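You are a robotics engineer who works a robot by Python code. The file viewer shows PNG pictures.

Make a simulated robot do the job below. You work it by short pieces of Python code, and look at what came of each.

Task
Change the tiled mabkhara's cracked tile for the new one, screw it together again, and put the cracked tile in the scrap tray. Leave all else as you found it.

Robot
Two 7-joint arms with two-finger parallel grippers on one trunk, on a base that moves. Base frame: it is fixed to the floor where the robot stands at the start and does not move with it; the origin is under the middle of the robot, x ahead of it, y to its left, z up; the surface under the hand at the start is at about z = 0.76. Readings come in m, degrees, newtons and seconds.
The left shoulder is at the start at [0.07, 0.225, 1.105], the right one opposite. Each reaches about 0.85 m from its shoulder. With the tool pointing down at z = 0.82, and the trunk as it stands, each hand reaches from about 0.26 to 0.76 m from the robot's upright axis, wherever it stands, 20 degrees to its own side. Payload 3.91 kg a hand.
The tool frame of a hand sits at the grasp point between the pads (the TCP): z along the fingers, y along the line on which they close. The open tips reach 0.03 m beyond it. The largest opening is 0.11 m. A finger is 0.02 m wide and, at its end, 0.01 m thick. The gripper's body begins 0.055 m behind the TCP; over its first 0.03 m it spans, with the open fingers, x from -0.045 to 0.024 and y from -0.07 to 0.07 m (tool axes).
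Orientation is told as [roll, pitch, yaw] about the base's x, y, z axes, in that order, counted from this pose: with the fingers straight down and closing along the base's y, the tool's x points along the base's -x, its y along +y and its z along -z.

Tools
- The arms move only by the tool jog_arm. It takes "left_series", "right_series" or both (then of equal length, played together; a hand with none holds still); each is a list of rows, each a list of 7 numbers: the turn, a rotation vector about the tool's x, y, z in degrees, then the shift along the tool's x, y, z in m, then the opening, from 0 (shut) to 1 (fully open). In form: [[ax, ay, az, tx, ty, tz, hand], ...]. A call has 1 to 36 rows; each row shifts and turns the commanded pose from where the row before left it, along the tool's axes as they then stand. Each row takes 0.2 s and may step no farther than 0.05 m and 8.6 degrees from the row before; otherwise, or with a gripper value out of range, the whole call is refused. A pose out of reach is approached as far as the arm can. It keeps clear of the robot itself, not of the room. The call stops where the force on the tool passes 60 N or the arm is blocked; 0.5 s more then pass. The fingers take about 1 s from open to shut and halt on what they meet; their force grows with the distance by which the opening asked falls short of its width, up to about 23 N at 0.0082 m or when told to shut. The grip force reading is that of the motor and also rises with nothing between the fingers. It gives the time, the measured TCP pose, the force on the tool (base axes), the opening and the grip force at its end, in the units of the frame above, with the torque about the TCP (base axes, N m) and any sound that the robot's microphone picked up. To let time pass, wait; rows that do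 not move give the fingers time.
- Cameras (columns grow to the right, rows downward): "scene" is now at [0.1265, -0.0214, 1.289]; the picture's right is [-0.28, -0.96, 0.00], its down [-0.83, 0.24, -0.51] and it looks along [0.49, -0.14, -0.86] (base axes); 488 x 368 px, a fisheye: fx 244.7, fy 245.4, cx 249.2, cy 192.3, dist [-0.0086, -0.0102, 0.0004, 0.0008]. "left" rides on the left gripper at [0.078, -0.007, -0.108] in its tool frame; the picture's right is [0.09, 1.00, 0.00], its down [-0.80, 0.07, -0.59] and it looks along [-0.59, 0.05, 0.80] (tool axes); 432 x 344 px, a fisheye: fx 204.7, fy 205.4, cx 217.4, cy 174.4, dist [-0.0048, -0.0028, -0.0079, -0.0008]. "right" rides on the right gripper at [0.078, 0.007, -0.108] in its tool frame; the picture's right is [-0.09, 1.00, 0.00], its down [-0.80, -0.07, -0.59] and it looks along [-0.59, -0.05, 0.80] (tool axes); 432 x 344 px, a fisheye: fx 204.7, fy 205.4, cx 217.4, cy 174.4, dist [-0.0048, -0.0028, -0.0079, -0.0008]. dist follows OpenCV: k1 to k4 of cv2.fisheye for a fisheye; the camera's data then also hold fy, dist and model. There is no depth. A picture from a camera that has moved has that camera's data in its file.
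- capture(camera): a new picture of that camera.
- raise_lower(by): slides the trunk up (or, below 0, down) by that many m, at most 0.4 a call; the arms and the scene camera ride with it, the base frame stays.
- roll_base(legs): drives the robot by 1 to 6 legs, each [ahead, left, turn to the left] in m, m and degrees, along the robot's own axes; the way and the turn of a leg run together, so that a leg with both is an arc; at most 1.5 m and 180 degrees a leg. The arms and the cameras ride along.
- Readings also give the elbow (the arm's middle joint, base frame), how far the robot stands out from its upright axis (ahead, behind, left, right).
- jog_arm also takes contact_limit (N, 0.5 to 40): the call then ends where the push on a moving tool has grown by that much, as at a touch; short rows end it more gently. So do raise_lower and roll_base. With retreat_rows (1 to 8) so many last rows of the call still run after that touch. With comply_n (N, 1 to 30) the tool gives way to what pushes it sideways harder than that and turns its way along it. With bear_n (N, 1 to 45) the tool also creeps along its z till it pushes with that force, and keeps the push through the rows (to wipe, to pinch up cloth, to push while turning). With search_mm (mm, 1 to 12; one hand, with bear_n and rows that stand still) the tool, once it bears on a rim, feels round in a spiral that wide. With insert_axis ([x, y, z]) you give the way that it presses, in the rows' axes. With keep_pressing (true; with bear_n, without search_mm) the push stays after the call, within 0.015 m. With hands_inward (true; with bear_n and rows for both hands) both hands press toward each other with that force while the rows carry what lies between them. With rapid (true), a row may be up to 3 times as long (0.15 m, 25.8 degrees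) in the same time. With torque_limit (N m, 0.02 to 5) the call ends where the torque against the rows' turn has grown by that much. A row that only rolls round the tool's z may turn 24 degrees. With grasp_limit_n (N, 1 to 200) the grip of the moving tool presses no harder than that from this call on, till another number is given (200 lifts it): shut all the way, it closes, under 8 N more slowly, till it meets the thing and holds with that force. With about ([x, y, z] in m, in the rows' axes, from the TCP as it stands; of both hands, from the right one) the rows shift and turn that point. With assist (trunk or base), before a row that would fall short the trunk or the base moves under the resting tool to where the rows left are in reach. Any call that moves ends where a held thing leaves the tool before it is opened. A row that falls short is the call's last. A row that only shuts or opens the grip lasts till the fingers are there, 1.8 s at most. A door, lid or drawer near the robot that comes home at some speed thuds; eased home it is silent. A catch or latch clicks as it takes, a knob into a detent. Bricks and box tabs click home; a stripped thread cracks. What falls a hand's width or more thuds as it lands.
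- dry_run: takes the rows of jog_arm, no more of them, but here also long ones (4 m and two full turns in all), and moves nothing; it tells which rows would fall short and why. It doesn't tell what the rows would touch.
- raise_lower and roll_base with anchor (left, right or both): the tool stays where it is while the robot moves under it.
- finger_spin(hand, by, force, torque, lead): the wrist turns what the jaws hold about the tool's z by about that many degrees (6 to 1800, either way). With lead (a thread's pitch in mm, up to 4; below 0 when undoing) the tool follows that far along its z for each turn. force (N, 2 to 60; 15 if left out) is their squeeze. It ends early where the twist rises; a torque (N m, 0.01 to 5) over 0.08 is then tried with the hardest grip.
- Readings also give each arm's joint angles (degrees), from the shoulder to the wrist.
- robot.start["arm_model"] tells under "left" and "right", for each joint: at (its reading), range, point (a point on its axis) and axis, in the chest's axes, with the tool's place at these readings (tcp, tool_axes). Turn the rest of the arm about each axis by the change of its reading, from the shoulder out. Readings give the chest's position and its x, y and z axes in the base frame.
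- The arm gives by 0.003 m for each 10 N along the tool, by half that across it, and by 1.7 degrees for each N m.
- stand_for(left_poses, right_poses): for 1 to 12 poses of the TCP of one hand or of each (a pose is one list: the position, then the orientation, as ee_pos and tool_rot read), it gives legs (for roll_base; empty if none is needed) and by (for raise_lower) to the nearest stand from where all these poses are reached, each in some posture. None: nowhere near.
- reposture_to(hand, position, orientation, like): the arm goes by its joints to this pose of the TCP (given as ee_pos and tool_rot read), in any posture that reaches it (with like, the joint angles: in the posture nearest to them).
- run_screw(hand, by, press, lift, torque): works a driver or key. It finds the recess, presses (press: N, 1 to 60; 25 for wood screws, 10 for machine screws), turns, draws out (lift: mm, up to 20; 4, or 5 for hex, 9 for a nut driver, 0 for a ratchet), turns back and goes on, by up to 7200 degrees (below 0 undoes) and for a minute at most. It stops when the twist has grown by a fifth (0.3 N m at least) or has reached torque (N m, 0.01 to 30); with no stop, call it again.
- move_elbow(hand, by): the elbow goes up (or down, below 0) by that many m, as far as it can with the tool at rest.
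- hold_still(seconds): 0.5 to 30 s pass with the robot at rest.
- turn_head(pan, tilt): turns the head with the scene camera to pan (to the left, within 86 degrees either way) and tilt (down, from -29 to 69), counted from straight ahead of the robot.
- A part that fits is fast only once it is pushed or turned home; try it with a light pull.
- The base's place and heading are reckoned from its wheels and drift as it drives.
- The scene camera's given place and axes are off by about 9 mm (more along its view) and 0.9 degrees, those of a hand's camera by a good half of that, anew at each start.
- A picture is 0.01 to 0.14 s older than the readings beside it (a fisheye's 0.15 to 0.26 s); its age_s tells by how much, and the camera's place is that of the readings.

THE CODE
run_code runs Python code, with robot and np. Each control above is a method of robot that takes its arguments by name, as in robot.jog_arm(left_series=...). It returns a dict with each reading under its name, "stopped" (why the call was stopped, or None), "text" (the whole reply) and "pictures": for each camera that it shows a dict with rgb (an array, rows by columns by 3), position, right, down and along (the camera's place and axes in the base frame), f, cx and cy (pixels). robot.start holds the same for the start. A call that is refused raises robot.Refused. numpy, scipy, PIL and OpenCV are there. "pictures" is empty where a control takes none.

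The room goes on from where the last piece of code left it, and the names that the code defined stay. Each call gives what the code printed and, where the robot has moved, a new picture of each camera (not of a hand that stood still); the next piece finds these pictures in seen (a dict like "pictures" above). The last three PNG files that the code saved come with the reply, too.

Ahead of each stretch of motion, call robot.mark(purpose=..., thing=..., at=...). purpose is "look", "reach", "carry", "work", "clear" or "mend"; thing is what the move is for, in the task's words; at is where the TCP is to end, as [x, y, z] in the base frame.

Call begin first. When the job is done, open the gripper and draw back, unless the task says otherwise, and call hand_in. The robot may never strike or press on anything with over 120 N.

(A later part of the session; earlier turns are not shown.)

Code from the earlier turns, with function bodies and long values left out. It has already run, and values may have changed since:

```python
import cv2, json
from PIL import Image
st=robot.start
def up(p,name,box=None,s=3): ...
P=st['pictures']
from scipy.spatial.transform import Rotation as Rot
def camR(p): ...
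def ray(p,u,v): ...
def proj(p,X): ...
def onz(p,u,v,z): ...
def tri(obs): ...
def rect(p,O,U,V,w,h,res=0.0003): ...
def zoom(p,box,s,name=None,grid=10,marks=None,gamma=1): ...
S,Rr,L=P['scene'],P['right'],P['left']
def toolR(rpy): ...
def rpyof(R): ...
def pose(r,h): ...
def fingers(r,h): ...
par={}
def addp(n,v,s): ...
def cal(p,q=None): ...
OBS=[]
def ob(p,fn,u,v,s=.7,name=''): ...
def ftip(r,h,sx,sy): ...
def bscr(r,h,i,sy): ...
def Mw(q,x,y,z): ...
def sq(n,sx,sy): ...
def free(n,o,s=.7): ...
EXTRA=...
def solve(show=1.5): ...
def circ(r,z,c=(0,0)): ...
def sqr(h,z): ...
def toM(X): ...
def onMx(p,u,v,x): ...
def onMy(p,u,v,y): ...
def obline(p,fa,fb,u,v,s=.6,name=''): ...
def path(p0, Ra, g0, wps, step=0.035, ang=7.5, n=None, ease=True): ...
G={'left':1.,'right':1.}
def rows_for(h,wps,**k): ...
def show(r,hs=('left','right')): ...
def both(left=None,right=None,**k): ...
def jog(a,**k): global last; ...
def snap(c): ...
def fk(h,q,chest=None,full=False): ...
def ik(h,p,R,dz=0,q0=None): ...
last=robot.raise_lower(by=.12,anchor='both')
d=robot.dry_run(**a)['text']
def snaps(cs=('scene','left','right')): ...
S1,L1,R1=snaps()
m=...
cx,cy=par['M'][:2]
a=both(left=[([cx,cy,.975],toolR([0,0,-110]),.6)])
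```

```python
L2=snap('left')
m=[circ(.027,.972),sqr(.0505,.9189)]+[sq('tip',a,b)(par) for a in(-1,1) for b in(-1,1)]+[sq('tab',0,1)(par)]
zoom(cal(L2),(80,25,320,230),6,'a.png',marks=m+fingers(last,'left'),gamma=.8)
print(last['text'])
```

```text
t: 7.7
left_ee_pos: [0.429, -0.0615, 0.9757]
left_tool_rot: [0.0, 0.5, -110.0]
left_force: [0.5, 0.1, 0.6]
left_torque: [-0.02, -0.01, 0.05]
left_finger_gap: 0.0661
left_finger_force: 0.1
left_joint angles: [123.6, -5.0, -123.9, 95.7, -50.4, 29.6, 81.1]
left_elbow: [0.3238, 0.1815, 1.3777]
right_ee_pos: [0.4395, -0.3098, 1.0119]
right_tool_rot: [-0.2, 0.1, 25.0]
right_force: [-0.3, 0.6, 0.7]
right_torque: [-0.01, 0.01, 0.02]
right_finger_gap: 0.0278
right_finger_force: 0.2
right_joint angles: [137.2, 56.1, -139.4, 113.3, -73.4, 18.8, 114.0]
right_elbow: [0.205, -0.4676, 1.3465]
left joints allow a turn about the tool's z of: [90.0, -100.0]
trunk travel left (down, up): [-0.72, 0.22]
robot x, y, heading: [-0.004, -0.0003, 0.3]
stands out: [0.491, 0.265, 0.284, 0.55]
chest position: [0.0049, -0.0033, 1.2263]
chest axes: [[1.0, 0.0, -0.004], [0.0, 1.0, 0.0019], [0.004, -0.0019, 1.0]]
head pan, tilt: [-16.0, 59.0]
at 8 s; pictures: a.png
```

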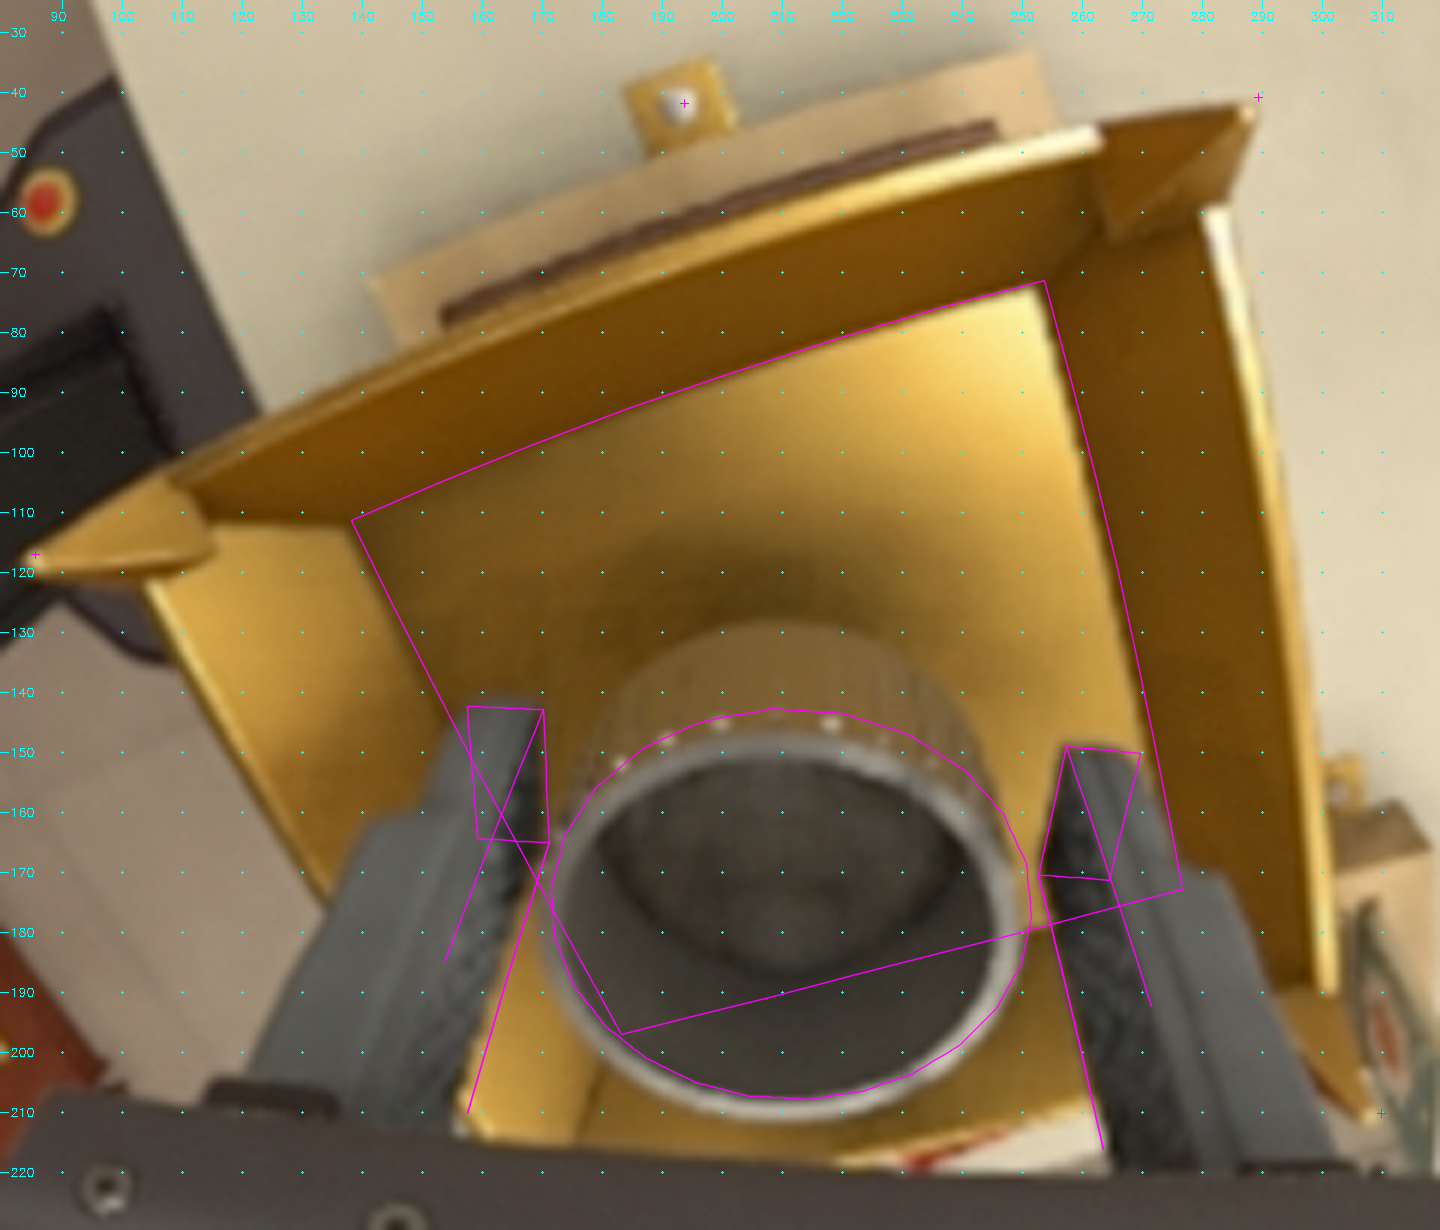

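```python
for fn,u,v,n in[(sq('tip',-1,1),84.7,118.3,'t'),(sq('tip',1,1),288.5,42.7,'t'),(sq('tip',1,-1),308.5,211,'t'),(sq('floor',1,1),252.3,72.3,'f'),(sq('floor',-1,1),138,112.5,'f'),(sq('tab',0,1),193.2,42,'tab'),(sq('wood',1,1),252,33,'w'),(sq('wood',-1,1),141,71.7,'w')]: ob(L2,fn,u,v,.7,n)
OBS[:]=[o for o in OBS if o[4]!='cup']
addp('cupc',[.428,-.0625,.973,.026],.05)
def obcirc(p,n,uvs,s=.6):
    def e(q):
        c=cal(p,q); out=[]
        for u,v in uvs:
            X=onz(c,u,v,q[n][2]); d=X[:2]-q[n][:2]; Y=np.r_[q[n][:2]+d/np.linalg.norm(d)*q[n][3],q[n][2]]
            out.append(np.sign(np.linalg.norm(d)-q[n][3])*np.linalg.norm(proj(c,Y)-[u,v])/s)
        return out
    EXTRA.append(e); return e
# middle line of the bright rim
es=[obcirc(L2,'cupc',[(210,148.7),(210,209.5),(172.7,180),(247.7,180),(185,157.5),(235,157.5),(185,202),(235,202)]),
obcirc(L1,'cupc',[(211.5,171.3),(181.5,145),(242,145),(190,164.3),(233,164.3),(211,117.7)]),
obcirc(L,'cupc',[(62.5,38.8),(59,90.3),(42.3,66),(78.7,63)]),
obcirc(Rr,'cupc',[(355,129.3),(366.3,143),(344,169.5),(330.3,153)]),
obcirc(S,'cupc',[(204.8,138),(233.3,136),(220,126.5),(218,147.3)])]
solve(); print([np.round(e(par),1) for e in es])
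```

```text
scene [ 0.003   0.001  -0.0025 -0.0005  0.0161  0.0029] +- [0.0018 0.0017 0.0015 0.0033 0.0033 0.0024]
left [ 0.0029 -0.0044 -0.0015  0.0079  0.0043  0.0082] +- [0.0003 0.0007 0.001  0.0023 0.0021 0.0014]
right [ 0.001  -0.0013  0.0089 -0.0061 -0.0077  0.0015] +- [0.0004 0.0007 0.001  0.0023 0.0019 0.0016]
fing [0.0097 0.0005 0.0296] +- [0.0002 0.0003 0.001 ]
scr [ 0.0209  0.0262  0.0477 -0.0617] +- [0.002  0.0009 0.0017 0.0019]
M [ 0.4271 -0.0622  0.0477] +- [0.0002 0.0002 0.0022]
tip [0.0708 0.9615] +- [0.0002 0.0011]
floor [0.0504 0.9202] +- [0.0002 0.0012]
wood [0.0844 0.7783] +- [0.0003 0.0017]
tab [0.0962 0.7616] +- [0.0006 0.0022]
cup [0.978] +- [0.1]
foot [0.07 0.78] +- [0.1 0.1]
standscrew [ 0.5656 -0.2084  0.7616] +- [0.002  0.0013 0.0024]
ntL [ 0.5642 -0.2344  0.8629] +- [0.0014 0.001  0.0019]
ntR [ 0.5677 -0.3057  0.8628] +- [0.0018 0.0016 0.002 ]
trayN [ 0.3675 -0.1942  0.7793] +- [0.0024 0.0019 0.0064]
trayR [ 0.4039 -0.312   0.7793] +- [0.0029 0.0031 0.0065]
trayF [ 0.5334 -0.278   0.7793] +- [0.0048 0.0029 0.0065]
post [0.5165 0.3229 0.8498] +- [0.0021 0.0035 0.0037]
rim [0.0699 0.9435] +- [0.0004 0.0014]
cupc [ 0.4269 -0.0623  0.9758  0.0252] +- [0.0002 0.0003 0.0011 0.0001]
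[array([ 0.4, -0. , -0.7, -0.5, -1.8, -1. ,  0.6, -0.6]), array([-1.1, -0.7,  0.8,  0.3,  0.3,  1.6]), array([0.5, 1. , 0.2, 0.5]), array([ 0.3, -0.7,  1.4,  0.3]), array([0.2, 0.2, 0.4, 0.2])]
at 8 s; pictures: none, as the robot has not moved
```

```python
jog(both(left=[([.427,-.0623,.9755],toolR([0,0,-110]),.53)],n=1) | {} if False else {'left_series':rows_for('left',[([.427,-.0623,.9755],toolR([0,0,-110]),.53)],n=1)+[[0,0,0,0,0,0,0]]*3})
```

```text
t 9.2 stopped None
left [0.4272, -0.0635, 0.9755] [-0.1, -0.5, -110.0] F [0.2, -1.1, -0.4] T [-0.23, -0.1, 0.06] gap 0.0533 23.1 J [123.4, -4.3, -123.5, 96.3, -50.0, 29.2, 81.4]
   left_mean force [1.6, -1.23, -0.13]
   right_mean force [0.21, 0.26, 0.42]
   left joints allow a turn about the tool's z of [100.0, -100.0]
at 9 s; pictures: scene, left
```

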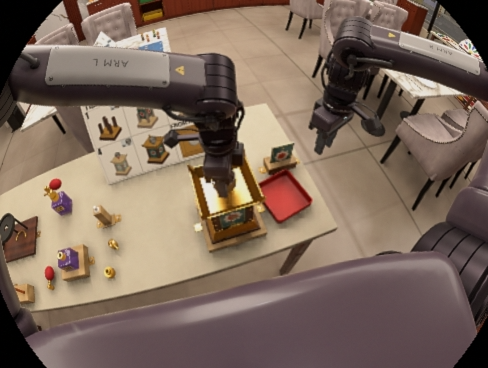

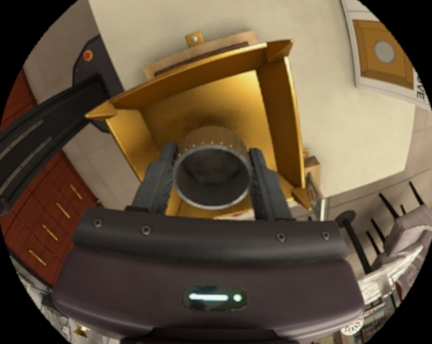

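```python
robot.mark(purpose='work',thing='cup that screws the mabkhara together',at=[.427,-.0625,.982])
last=robot.finger_spin(hand='left',by=-1800,force=20,torque=1.0,lead=-1.5); show(last,['left']); print(last['text'])
```

```text
t 74.5 stopped None
left [0.4271, -0.063, 0.9787] [0.6, 0.0, -29.4] F [0.9, 0.3, -0.8] T [-0.01, -0.01, 0.01] gap 0.0676 0.0 J [98.5, 2.4, -96.9, 88.8, -84.0, 8.1, 146.9]
   left_mean force [0.58, -0.29, -0.41]
   right_mean force [-0.02, 0.12, -0.11]
   fingers rolled -620.0
   strokes 7
t: 74.5
left_ee_pos: [0.4271, -0.063, 0.9787]
left_tool_rot: [0.6, 0.0, -29.4]
left_force: [0.9, 0.3, -0.8]
left_mean force: [0.58, -0.29, -0.41]
left_torque: [-0.01, -0.01, 0.01]
left_finger_gap: 0.0676
left_finger_force: 0.0
left_joint angles: [98.5, 2.4, -96.9, 88.8, -84.0, 8.1, 146.9]
left_elbow: [0.3642, 0.2197, 1.2704]
right_ee_pos: [0.4398, -0.3099, 1.0119]
right_tool_rot: [-0.2, 0.1, 25.0]
right_force: [-0.8, -0.2, 0.5]
right_mean force: [-0.02, 0.12, -0.11]
right_torque: [-0.01, 0.01, 0.0]
right_finger_gap: 0.0278
right_finger_force: 0.0
right_joint angles: [136.6, 56.1, -139.6, 113.3, -72.8, 18.3, 114.1]
right_elbow: [0.203, -0.4675, 1.3489]
trunk travel left (down, up): [-0.725, 0.215]
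robot x, y, heading: [-0.004, -0.0003, 0.3]
stands out: [0.491, 0.265, 0.283, 0.55]
chest position: [0.0057, -0.0021, 1.2308]
chest axes: [[1.0, 0.0, -0.0041], [0.0, 1.0, 0.0018], [0.0041, -0.0018, 1.0]]
head pan, tilt: [-16.0, 59.0]
fingers rolled: -620.0
strokes: 7
at 75 s; pictures: scene, left
```

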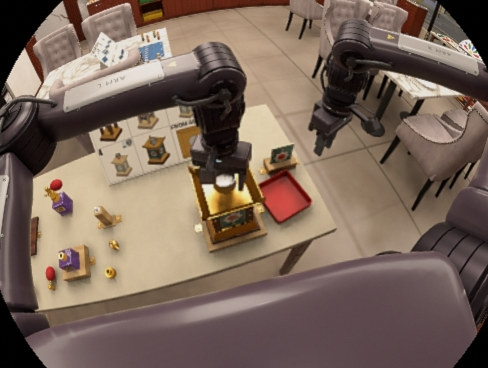

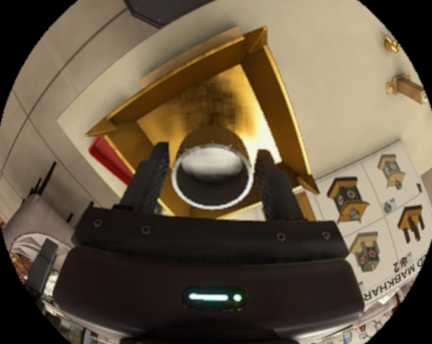

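```python
L3,R3=snap('left'),snap('right')
def circw(c,r,z): return np.array([[c[0]+r*np.cos(t),c[1]+r*np.sin(t),z] for t in np.linspace(0,2*np.pi,25)])
m=[circw(par['cupc'],.0252,.9758),sqr(.0504,.9202)]
a=zoom(cal(L3),(150,110,280,220),7,marks=m)
b=zoom(R1,(355,155,425,225),11,gamma=.7);c=zoom(R3,(355,155,425,225),11,gamma=.7)
Image.fromarray(a).save('a.png');Image.fromarray(np.hstack([b,c])).save('b.png')
print(R1['position'],R3['position'])
```

```text
[ 0.3664 -0.3352  1.1213] [ 0.3656 -0.3351  1.1219]
at 75 s; pictures: a.png, b.png
```

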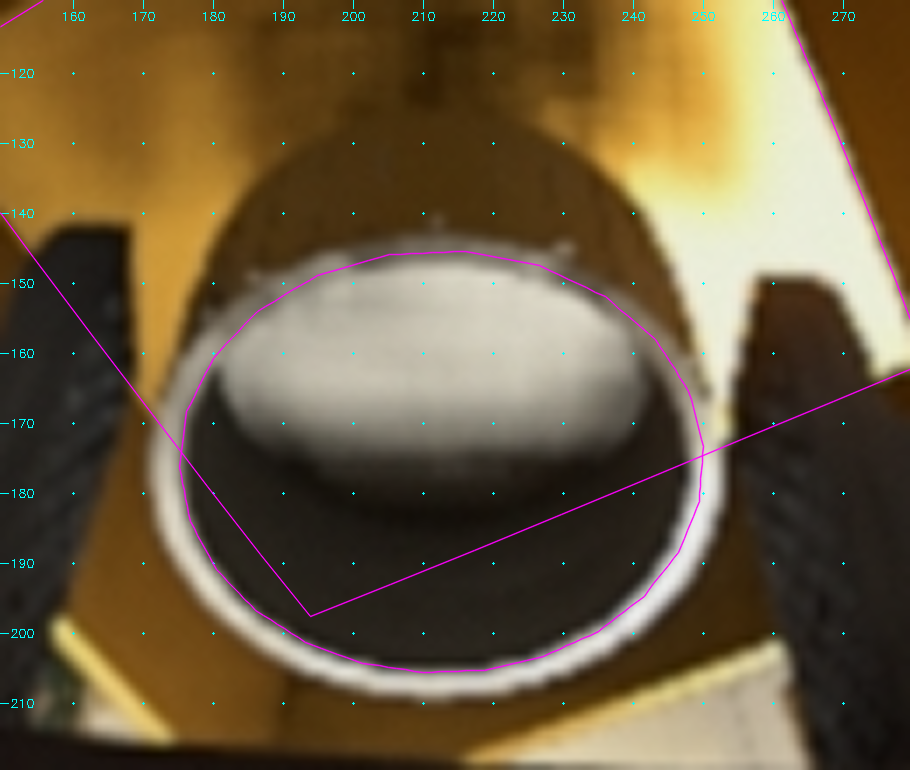

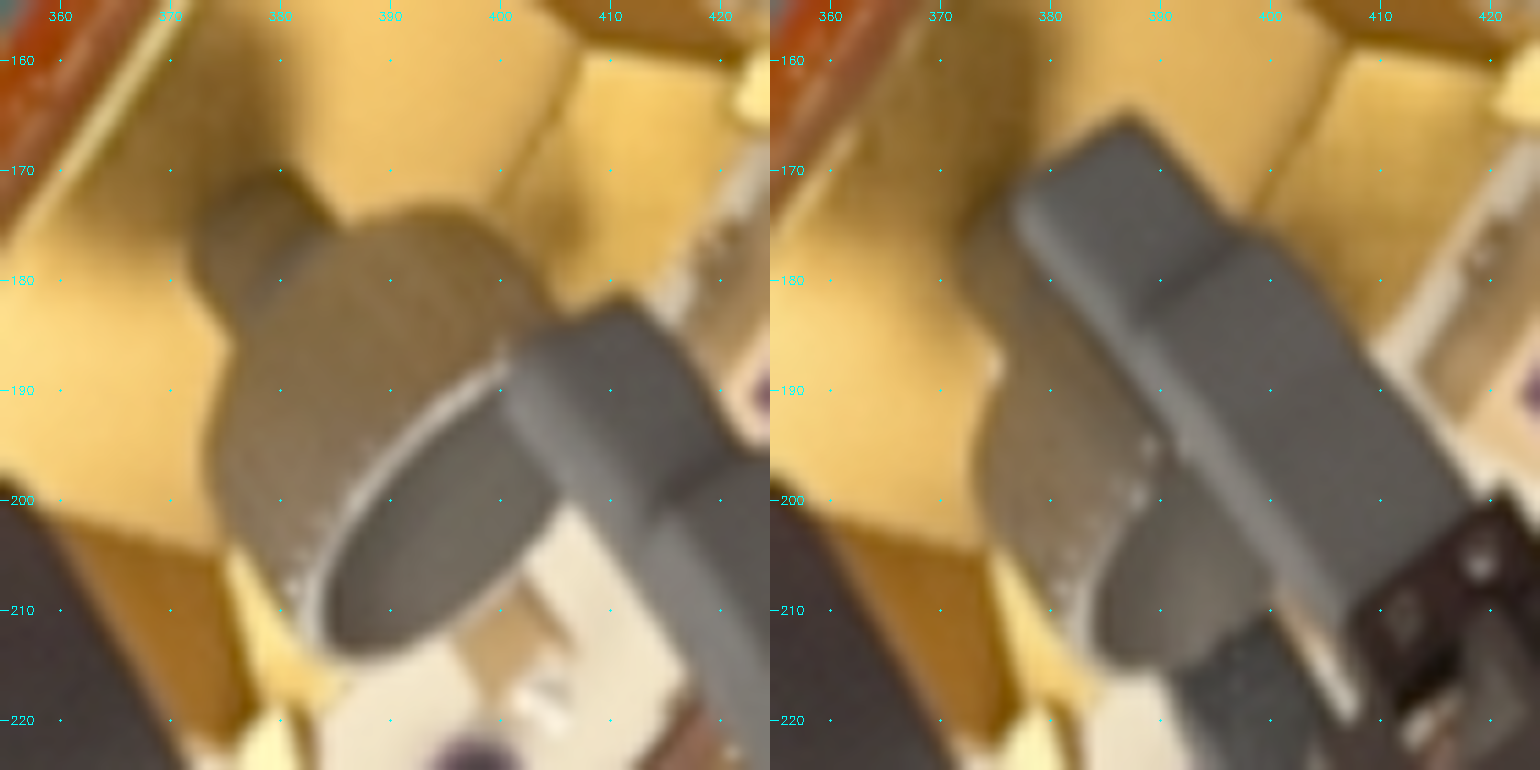

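```python
last=robot.finger_spin(hand='left',by=-1800,force=20,lead=-1.5); show(last,['left'])
```

```text
t 142.2 stopped None
left [0.426, -0.0614, 0.9828] [0.2, 0.6, -28.8] F [0.0, -0.5, 0.7] T [0.0, 0.01, 0.0] gap 0.0687 0.0 J [101.7, 2.1, -100.9, 89.5, -80.0, 11.9, 148.5]
   left_mean force [0.37, -0.29, -0.24]
   right_mean force [0.32, 0.01, 0.09]
   fingers rolled -900.0
   strokes 6
at 142 s; pictures: scene, left
```

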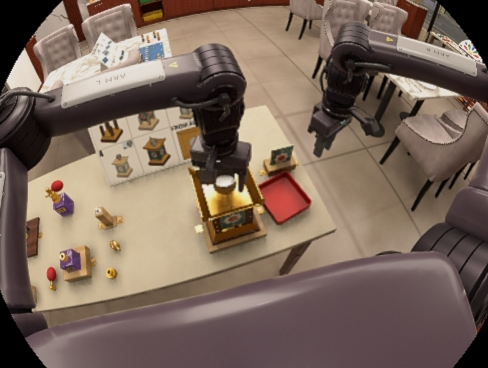

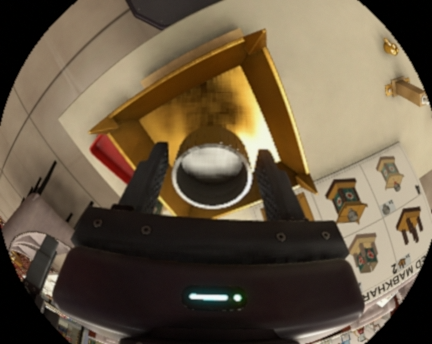

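```python
L4,R4=snap('left'),snap('right')
def fitrim(p,c0):
    # fit centre and height of the cup's bright rim (radius 25.2 mm) by brightness
    c=cal(p); g=cv2.GaussianBlur(p['rgb'].astype(np.float32).min(2),(0,0),.8)
    from scipy.ndimage import map_coordinates
    from scipy.optimize import minimize
    def sm(x,r):
        t=np.linspace(0,2*np.pi,72,endpoint=False); uv=proj(c,np.c_[x[0]+r*np.cos(t),x[1]+r*np.sin(t),np.full(72,x[2])]); return map_coordinates(g,[uv[:,1],uv[:,0]],order=1)
    f=lambda x:-np.clip(sm(x/1000,.0252)-np.maximum(sm(x/1000,.0222),sm(x/1000,.0282)),-5,200).mean()
    best=min((minimize(f,np.array(c0)*1000+d,method='Nelder-Mead',options=dict(initial_simplex=np.array(c0)*1000+d+np.r_[np.zeros((1,3)),np.eye(3)])) for d in([0,0,0],[0,0,2],[0,0,-2])),key=lambda o:o.fun)
    return best.x/1000,-best.fun
print(fitrim(L2,[.427,-.0623,.976]),fitrim(L3,[.427,-.0623,.979]),fitrim(L4,[.427,-.0623,.982]))
b=zoom(R3,(355,155,425,225),11,gamma=.7);c=zoom(R4,(355,155,425,225),11,gamma=.7)
Image.fromarray(np.hstack([b,c])).save('b.png')
```

```text
(array([ 0.4268, -0.0611,  0.977 ]), np.float64(55.12590789794922)) (array([ 0.4248, -0.0619,  0.9797]), np.float64(85.95909118652344)) (array([ 0.4268, -0.0617,  0.982 ]), np.float64(79.08396911621094))
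at 142 s; pictures: b.png
```

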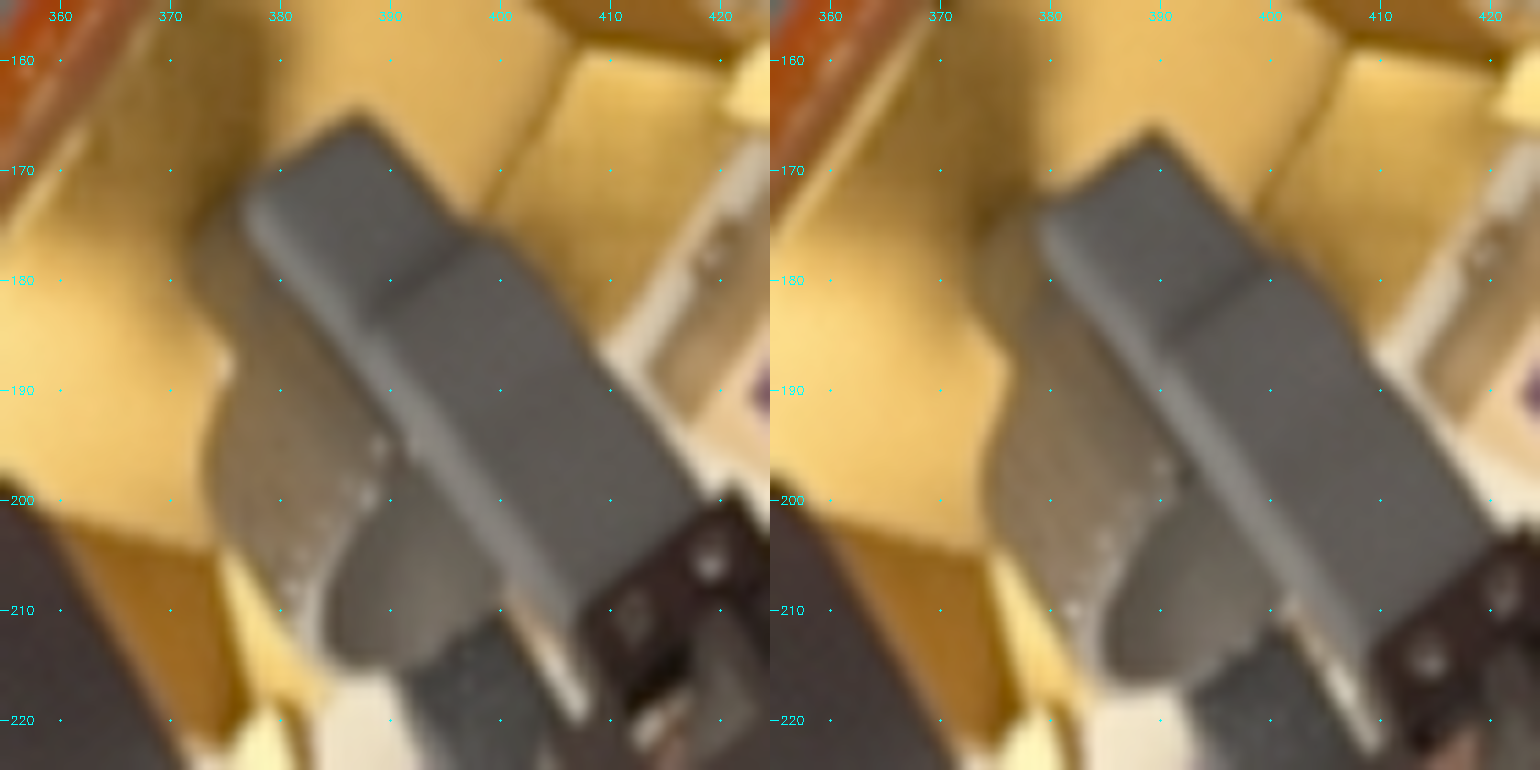

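```python
last=robot.finger_spin(hand='left',by=-1800,force=20,lead=-1.25); show(last,['left'])
L5,R5=snap('left'),snap('right');print(fitrim(L5,[.427,-.0623,last['left_ee_pos'][2]]))
zoom(R5,(345,145,432,235),10,'b.png',gamma=.7);
```

```text
t 193.9 stopped it has come off its thread and is still held
left [0.4275, -0.0628, 0.9902] [0.2, -0.4, 172.4] F [-2.1, -1.5, -0.4] T [-0.01, 0.09, 0.02] gap 0.052 18.5 J [111.1, 0.7, -109.6, 92.2, -69.7, 20.6, -6.1]
   fingers rolled -322.0
   strokes 6
(array([ 0.431 , -0.0614,  0.9895]), np.float64(4.148730754852295))
at 194 s; pictures: scene, left, b.png
```

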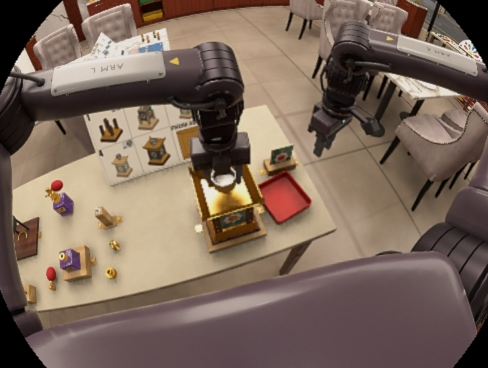

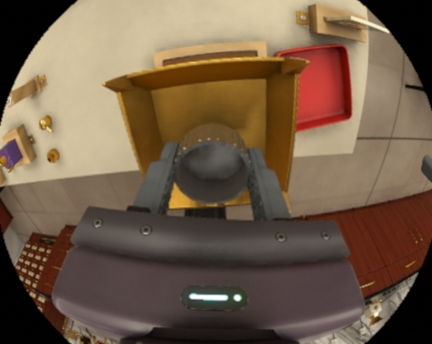

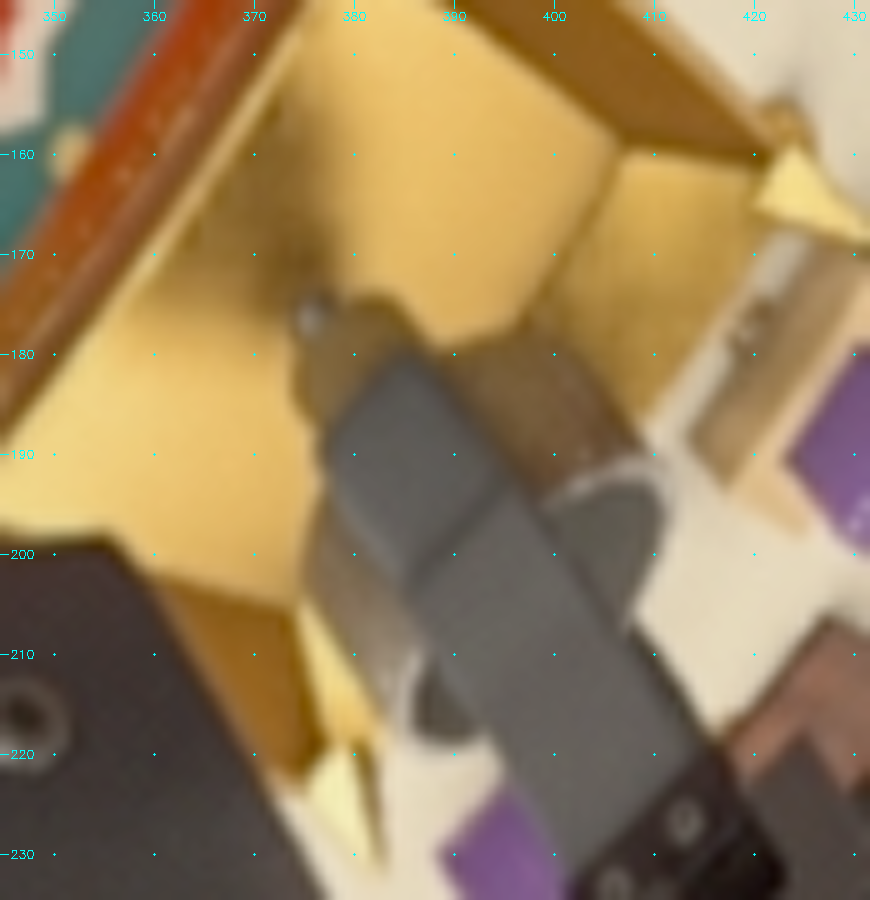

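```python
print(onz(cal(S1),250,281,.76),onz(cal(S1),150,289,.76))
G['left']=0.
p,R=pose(last,'left'); OFF=(p.copy(),R.copy())
robot.mark(purpose='carry',thing='cup that screws the mabkhara together',at=[.40,.15,.816])
Rv=toolR([0,0,172.4]); Rs=toolR([0,0,-110])
r1=path(p,R,0,[(p+[0,0,.008],Rv,0)],n=1)+path(p+[0,0,.008],Rv,0,[(p+[0,0,.025],Rv,0)],n=1)
r2=path(p+[0,0,.025],Rv,0,[([.425,-.05,1.04],Rv,0),([.415,.06,1.04],toolR([0,0,-160]),0),([.403,.135,.98],toolR([0,0,-135]),0),([.40,.15,.90],toolR([0,0,-115]),0),([.40,.15,.83],Rs,0)],step=.03)
a={'left_series':r1+r2}
d=robot.dry_run(**a)['text'];print(d)
if d.startswith('every'): jog(a)
```

```text
[ 0.2311 -0.0672  0.76  ] [0.2733 0.2065 0.76  ]
every row is in reach
t 197.5 stopped None
left [0.3999, 0.1494, 0.8304] [0.1, 0.3, -110.0] F [0.3, 0.0, -0.9] T [0.0, 0.0, 0.01] gap 0.052 22.9 J [96.7, 35.2, -124.5, 111.3, -59.4, -6.0, 52.9]
   left joints allow a turn about the tool's z of [230.0, -120.0]
at 197 s; pictures: scene, left
```

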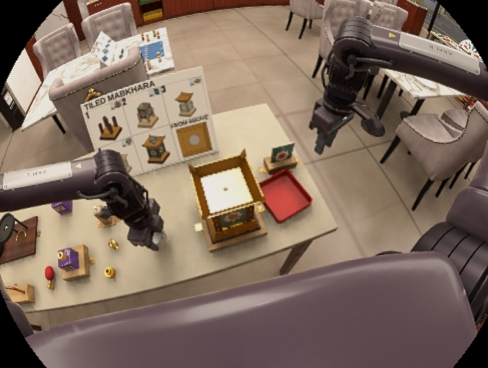

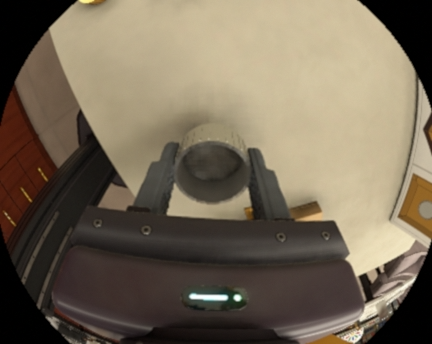

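```python
L6=snap('left')
jog({'left_series':[[0,0,0,0,0,.003,0]]*8},contact_limit=2.5)
S7,L7,R7=snaps()
p,R=pose(last,'left')
a=zoom(cal(L5),(150,110,280,220),6,gamma=.7);b=zoom(cal(L7),(150,110,280,220),6,gamma=.7,marks=[circw(p,.0252,p[2]-.001)])
Image.fromarray(np.hstack([a,b])).save('a.png')
zoom(cal(R7),(325,120,432,235),9,'b.png',gamma=.8)
zoom(cal(S7),(120,140,280,265),8,'c.png',gamma=.8);
```

```text
t 199.1 stopped stopped in row 6 (left hand): the force on the tool changed by as much as was asked; the commanded pose now lies on the row's line, as far along as the tool got
left [0.4022, 0.1506, 0.818] [0.1, 0.3, -110.1] F [-0.1, 0.0, -1.1] T [0.0, 0.02, 0.06] gap 0.052 22.9 J [94.9, 34.6, -124.9, 109.8, -58.3, -7.0, 52.1]
   left joints allow a turn about the tool's z of [230.0, -130.0]
   stopped in row 6 (left hand) the force on the tool changed by as much as was asked; the commanded pose now lies on the row's line, as far along as the tool got
at 199 s; pictures: scene, left, a.png, b.png, c.png
```

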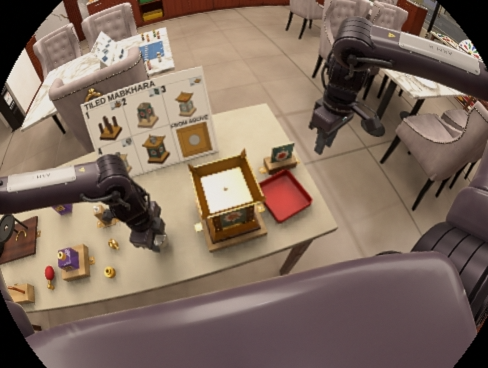

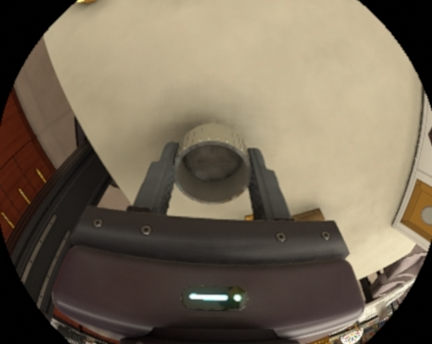

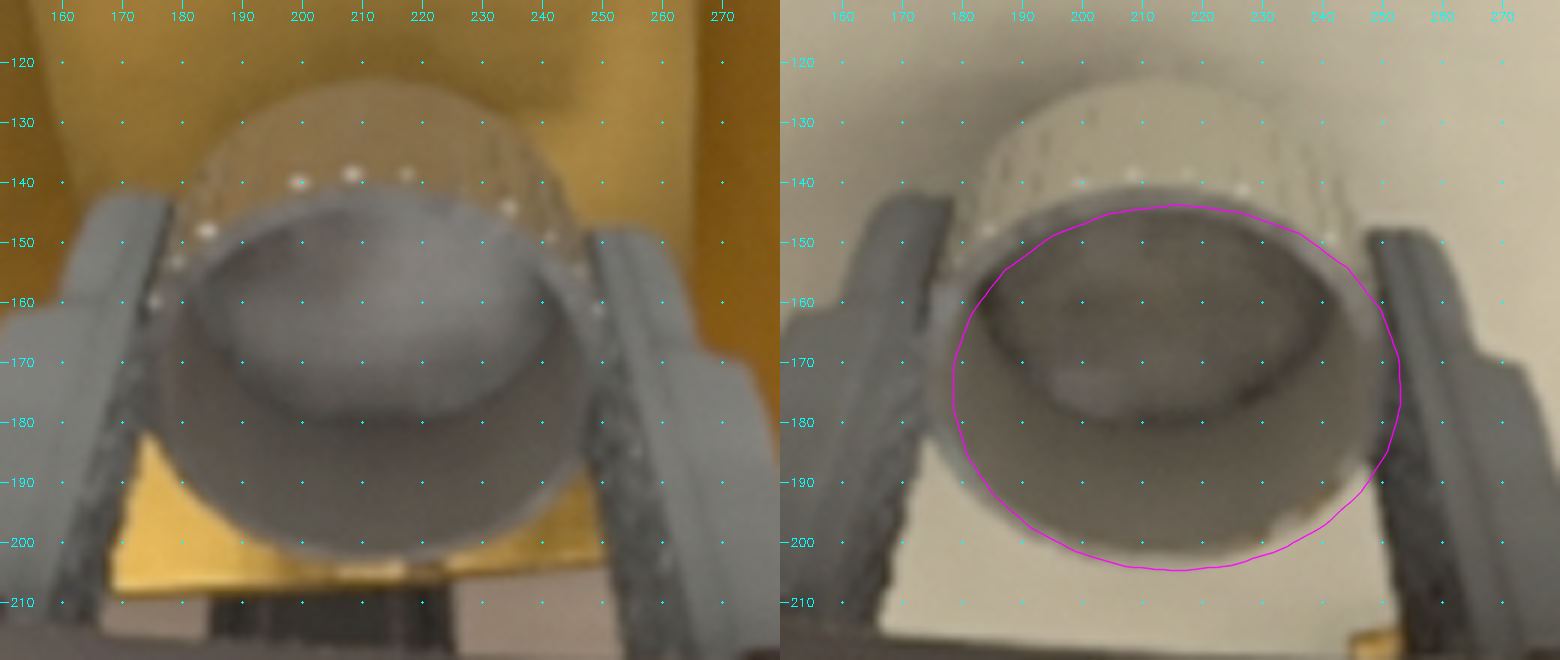

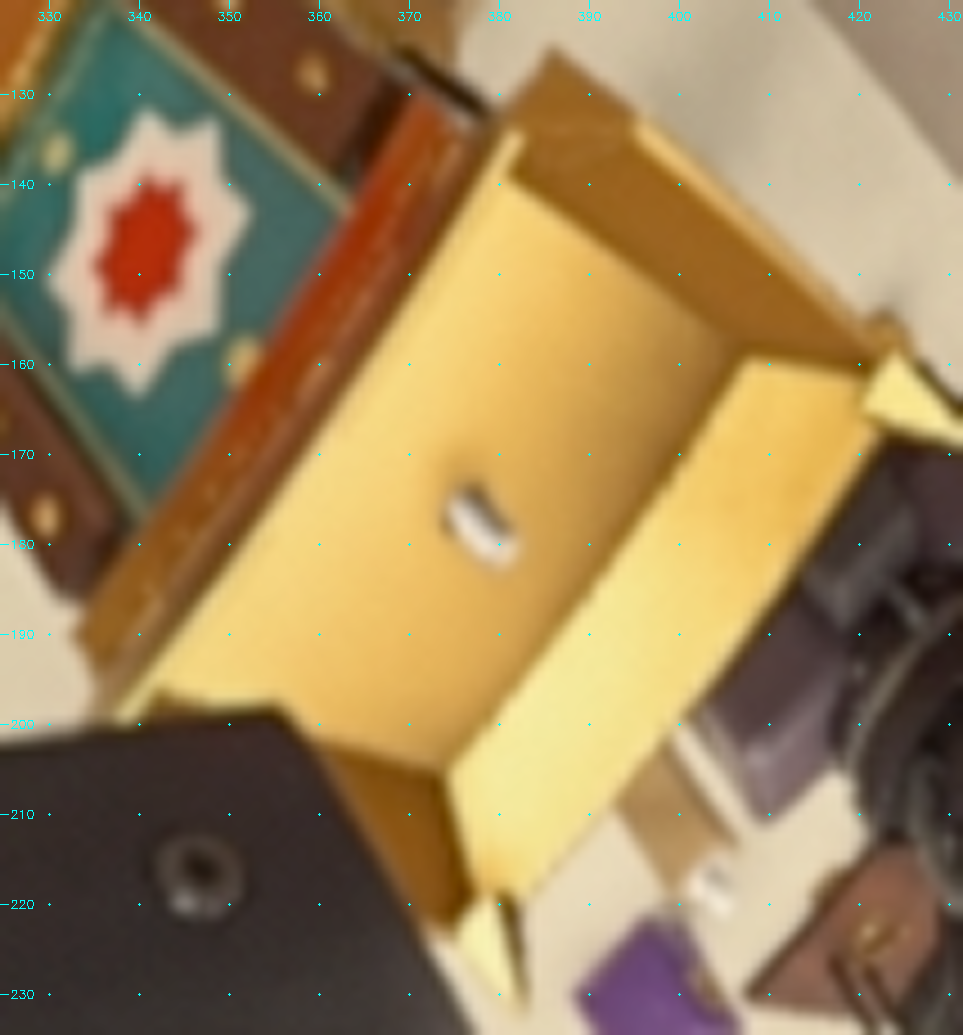

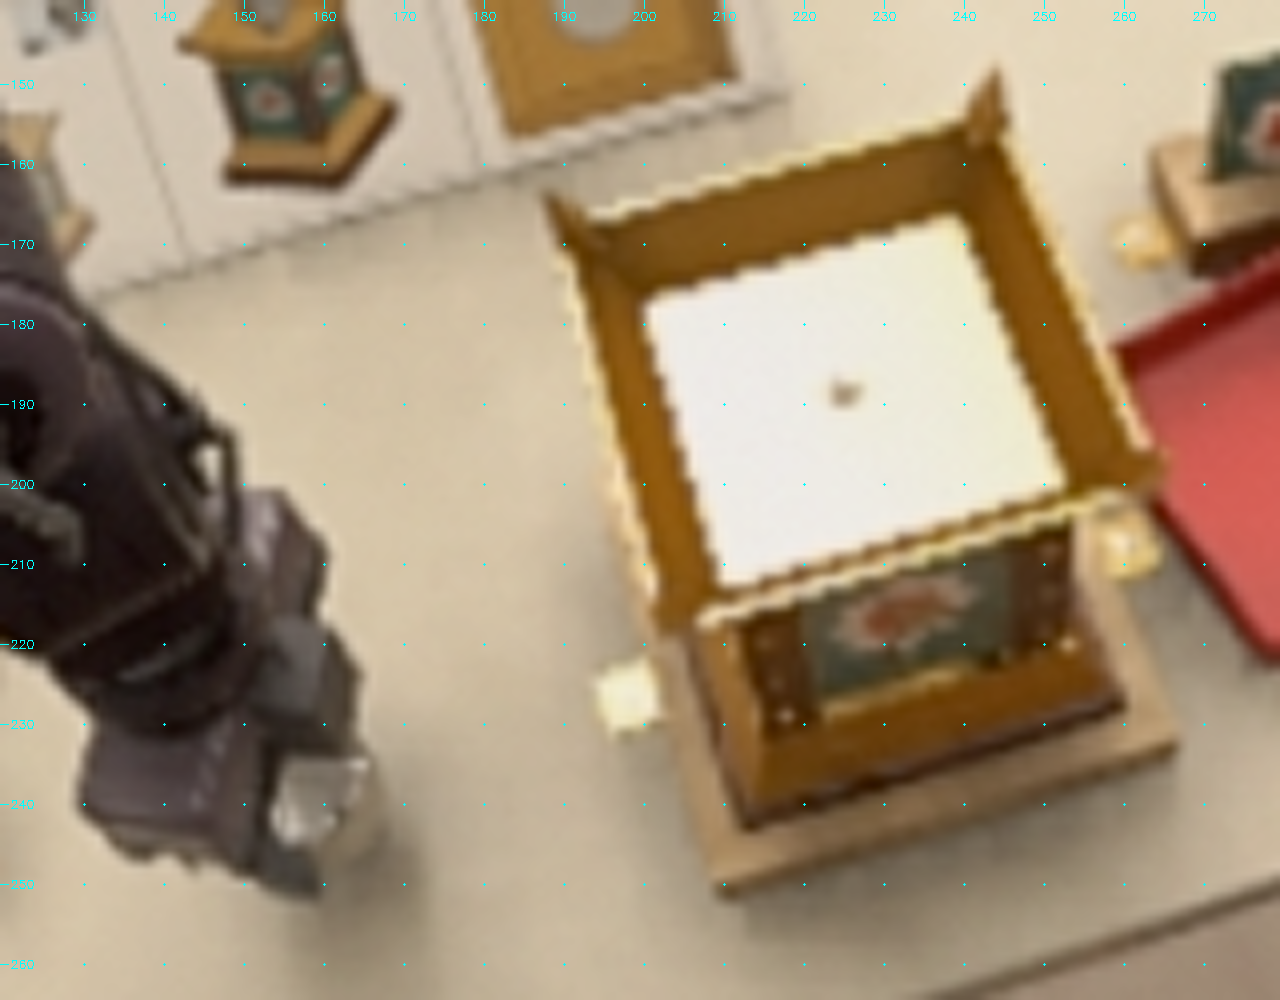

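```python
r=robot.capture(camera='left'); print({k:v for k,v in r.items() if k not in('pictures','text')})
print(L7['position'],r['pictures']['left']['position'])
def toolfromcam(p):
    h=p['cam']; p0=P[h]; t0,Q0=pose(st,h); Q=camR(p)@np.linalg.inv(camR(p0))@Q0
    Q=Rot.from_matrix(Q).as_matrix()
    return p['position']-Q@(Q0.T@(p0['position']-t0)),Q
for q in(L2,L3,L4,L5,L6,L7): print(toolfromcam(q)[0],rpyof(toolfromcam(q)[1]),q['r']['left_ee_pos'],q['r']['left_tool_rot'])
```

```text
{'stopped': None, 'taken': ''}
[0.4194 0.2259 0.9281] [0.4194 0.2259 0.9281]
[ 0.4288 -0.0612  0.9739] [  -0.1369    0.373  -110.1902] [0.429, -0.0615, 0.9757] [0.0, 0.5, -110.0]
[ 0.4264 -0.0623  0.9766] [  0.5885  -0.0079 -29.4895] [0.4271, -0.063, 0.9787] [0.6, 0.0, -29.4]
[ 0.4275 -0.0614  0.9808] [  0.2505   0.5305 -28.9684] [0.426, -0.0614, 0.9828] [0.2, 0.6, -28.8]
[ 0.4283 -0.0626  0.9893] [  0.2477  -0.4216 172.3075] [0.4275, -0.0628, 0.9902] [0.2, -0.4, 172.4]
[0.3999 0.15   0.8301] [   0.179     0.4414 -110.0835] [0.3999, 0.1494, 0.8304] [0.1, 0.3, -110.0]
[0.3999 0.1508 0.8181] [   0.2423    0.3074 -110.0758] [0.4022, 0.1506, 0.818] [0.1, 0.3, -110.1]
at 199 s; pictures: none, as the robot has not moved
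```

```python
for h,l in(('left',(L,L1,L2,L3,L4,L5,L6,L7)),('right',(Rr,R1,R3,R4,R5,R7))):
    A=np.array([pose(q['r'],h)[1].T@(q['position']-pose(q['r'],h)[0]) for q in l]); print(h,A.mean(0),A.std(0))
    B=Rot.from_matrix([pose(q['r'],h)[1].T@camR(q) for q in l]); print(B.mean().as_matrix().T, np.degrees((B*B.mean().inv()).as_rotvec()).std(0))
    if h=='left': MT={'left':A.mean(0)};MR={'left':B.mean().as_matrix()}
    else: MT[h]=A.mean(0);MR[h]=B.mean().as_matrix()
for q in(Rr,R1,R3,R4,R5,R7): print(q['position'],q['r']['right_ee_pos'])
```

```text
left [ 0.0778 -0.007  -0.1084] [0.0007 0.0011 0.001 ]
[[ 0.0891  0.996   0.0003]
 [-0.8001  0.0717 -0.5955]
 [-0.5932  0.0528  0.8033]] [0.0756 0.0739 0.0784]
right [ 0.0776  0.0078 -0.1097] [0.0005 0.0004 0.0003]
[[-0.0869  0.9962  0.0008]
 [-0.8009 -0.0694 -0.5947]
 [-0.5924 -0.0523  0.8039]] [0.0186 0.0527 0.0761]
[ 0.3164 -0.1981  1.1546] [0.393, -0.2052, 1.045]
[ 0.3664 -0.3352  1.1213] [0.4393, -0.3097, 1.0122]
[ 0.3656 -0.3351  1.1219] [0.4398, -0.3099, 1.0119]
[ 0.3656 -0.3351  1.1219] [0.4398, -0.3099, 1.0119]
[ 0.3656 -0.3352  1.122 ] [0.4398, -0.31, 1.012]
[ 0.3659 -0.3346  1.122 ] [0.4393, -0.3094, 1.0121]
at 199 s; pictures: none, as the robot has not moved
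```

```python
MT={'left':np.array([.078,-.007,-.108]),'right':np.array([.078,.007,-.1085])}
def toolfromcam(p):
    h=p['cam']; Q=Rot.from_matrix(camR(p)@MR[h].T).as_matrix(); return p['position']-Q@MT[h],Q
from scipy.ndimage import map_coordinates
def profile(p,side,a0=-.02,a1=.02):
    # mean colour along the wall's direction, as a function of the view angle in the wall's cross-section
    c=cal(p); ex={'+y':(0,1),'-y':(0,-1),'+x':(1,0),'-x':(-1,0)}[side]; ey=(-ex[1],ex[0])
    cm=toM(c['position']); co=np.array([cm[0]*ex[0]+cm[1]*ex[1],cm[2]])
    def pt(s): return np.array([.0504,.9202])+s*np.array([np.sin(.65),np.cos(.65)])
    ss=np.arange(-.008,.045,.0002); out=[]
    for s in ss:
        o,z=pt(s); X=np.array([Mw(par,o*ex[0]+t*ey[0],o*ex[1]+t*ey[1],z) for t in np.linspace(a0,a1,30)]); uv=proj(c,X)
        out.append(map_coordinates(p['rgb'].astype(float).mean(2),[uv[:,1],uv[:,0]],order=3).mean())
    out=np.array(out); g=np.gradient(out)
    pk=[i for i in range(1,len(g)-1) if abs(g[i])>=abs(g[i-1]) and abs(g[i])>abs(g[i+1]) and abs(g[i])>.5]
    return co,[(round(ss[i]*1000,1),round(g[i],1)) for i in pk]
for n,p,s in[('L2',L2,'+y'),('L2',L2,'+x'),('L5',L5,'+x'),('L5',L5,'+y'),('L5',L5,'-y'),('L3',L3,'-x'),('L3',L3,'+y'),('L4',L4,'-x'),('L4',L4,'+y'),('L1',L1,'-x'),('L1',L1,'+y'),('L',L,'+y'),('L',L,'+x'),('R7',R7,'+y'),('R7',R7,'-y'),('R7',R7,'-x'),('S',S,'+x'),('S7',S7,'+x'),('S',S,'-y')]:
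    co,pk=profile(p,s); print(n,s,co,[(float(a),float(b)) for a,b in pk])
```

```text
L2 +y [0.0779 1.0826] [(0.4, -2.7), (29.4, 5.7), (31.8, -1.9), (35.4, -3.2), (40.4, 4.7), (43.8, 0.6)]
L2 +x [0.0297 1.0826] [(-1.0, -7.3), (2.2, 0.6), (29.2, 9.1), (33.2, 3.0)]
L5 +x [0.084  1.0969] [(2.6, -2.8), (33.2, 5.6), (38.0, -6.8), (44.0, -1.0)]
L5 +y [-0.0105  1.0969] [(-0.0, -1.1), (30.6, 3.5), (33.6, 4.8)]
L5 -y [0.0105 1.0969] [(0.4, -2.6), (29.8, 3.0), (31.4, -1.1), (33.4, 5.8)]
L3 -x [0.0734 1.0847] [(2.4, -0.6), (31.0, 4.9), (33.6, -2.2), (37.0, 3.2), (41.8, 0.7), (43.8, 0.8)]
L3 +y [0.0391 1.0847] [(0.2, -11.5), (3.4, 0.6), (26.8, -0.6), (29.6, 13.0), (32.8, -6.3), (34.6, 2.5)]
L4 -x [0.0714 1.0897] [(28.0, 4.9), (30.8, -2.1), (34.0, 2.4), (40.6, 0.6), (43.6, -1.6)]
L4 +y [0.0393 1.0897] [(0.6, -10.5), (4.0, 0.6), (27.2, -0.5), (29.8, 12.1), (33.2, -5.7), (35.0, 2.3)]
L1 -x [0.0573 1.1255] [(1.0, -1.2), (29.6, 4.3), (32.2, -2.6), (35.2, 3.4), (40.4, 0.6), (42.2, 0.6)]
L1 +y [0.0585 1.1255] [(-4.0, 0.6), (1.4, -8.1), (30.4, 10.6), (34.6, -7.3), (37.2, 1.3)]
L +y [0.1445 1.1381] [(-0.2, -1.1), (28.6, 2.3), (43.0, -0.9)]
L +x [0.0018 1.1381] [(0.4, -7.1), (4.2, 0.6), (29.8, 8.4), (33.4, -2.7), (36.4, 0.6)]
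R7 +y [-0.2669  1.1141] [(-6.6, -0.6), (-1.4, -1.2), (2.4, 6.5), (33.2, -6.4)]
R7 -y [0.2669 1.1141] [(25.4, 2.1)]
R7 -x [0.0703 1.1141] [(0.6, -3.1), (30.0, 3.2), (36.6, 2.3)]
S +x [-0.3012  1.2906] [(-6.6, -1.9), (-3.8, -2.2), (11.2, 0.6), (16.0, 0.6), (20.4, 3.8), (24.0, -5.5), (29.0, 8.9), (33.0, -2.8)]
S7 +x [-0.3004  1.4114] [(1.8, -6.9), (7.6, 0.5), (30.0, 6.2), (34.6, -1.3)]
S -y [-0.0529  1.2906] [(0.8, -6.7), (6.2, 0.6), (24.2, -0.5), (29.2, 7.0), (33.0, -0.6), (35.6, 0.9)]
at 199 s; pictures: none, as the robot has not moved
```

```python
yawM=np.degrees(par['M'][2])
Rcr=Rot.from_euler('z',yawM,degrees=True).as_matrix()@Rot.from_euler('x',-37,degrees=True).as_matrix()@toolR([0,0,180])
Pcr=Mw(par,0,.0744,.9497); Ppre=Pcr-Rcr[:,2]*.045
print(Pcr,Ppre,rpyof(Rcr),ik('left',Pcr,Rcr,.125,q0=[70,45,-70,110,-60,0,-30]),ik('left',Pcr+[0,.2,.05],Rcr,.125,q0=[70,45,-70,110,-60,0,-30]))
CUPSET=(np.array([.40,.1505,.8175]),toolR([0,0,-110]))
p,R=CUPSET
rel=[[0,0,0,0,0,.0005,0],[0,0,0,0,0,0,.53],[0,0,0,0,0,0,.68],[0,0,0,0,0,0,.68]]
Rm=R@Rot.from_rotvec(.5*Rot.from_matrix(R.T@Rcr).as_rotvec()).as_matrix()
go=path(p,R,.68,[(p+[0,0,.05],R,.68),([.408,.125,.96],Rm,.4),(Ppre+[0,.015,.012],Rcr,.22),(Ppre,Rcr,.22)],step=.03)
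a={'left_series':rel+go}
d=robot.dry_run(**a)['text'];print(d)
if d.startswith('every'):
    robot.mark(purpose='clear',thing='cup that screws the mabkhara together',at=p.tolist())
    jog({'left_series':rel})
    L8=snap('left'); a=zoom(cal(L7),(150,110,280,220),6,gamma=.7);b=zoom(cal(L8),(150,110,280,220),6,gamma=.7); Image.fromarray(np.hstack([a,b])).save('a.png')
    robot.mark(purpose='reach',thing="mabkhara's crown",at=Pcr.tolist())
    jog({'left_series':go})
```

```text
[0.4235 0.0121 0.9497] [0.4222 0.0391 0.9856] [  37.        0.     -177.2679] (array([ 79.,  46., -90., 114., -51.,   3., -22.]), np.float64(0.0), 30) (array([ 94.,  76., -97., 116., -61.,  26., -42.]), np.float64(0.0), 23)
every row is in reach
t 200.9 stopped None
left [0.399, 0.1501, 0.8181] [-0.1, -0.1, -109.9] F [-0.1, -0.4, -0.2] T [0.03, 0.01, -0.02] gap 0.0748 0.1 J [94.8, 35.1, -124.9, 109.8, -58.0, -6.8, 51.6]
   left_mean force [0.14, -0.11, -0.14]
   right_mean force [-0.15, -0.14, 0.11]
   left joints allow a turn about the tool's z of [230.0, -130.0]
t 204.1 stopped None
left [0.4237, 0.0363, 0.9852] [37.0, -0.2, -177.3] F [0.1, -0.9, 0.0] T [-0.01, -0.01, -0.01] gap 0.0243 0.0 J [107.1, 48.7, -116.0, 120.1, -37.1, 13.4, -12.6]
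   left joints allow a turn about the tool's z of [170.0, -190.0]
at 204 s; pictures: scene, left, a.png
```

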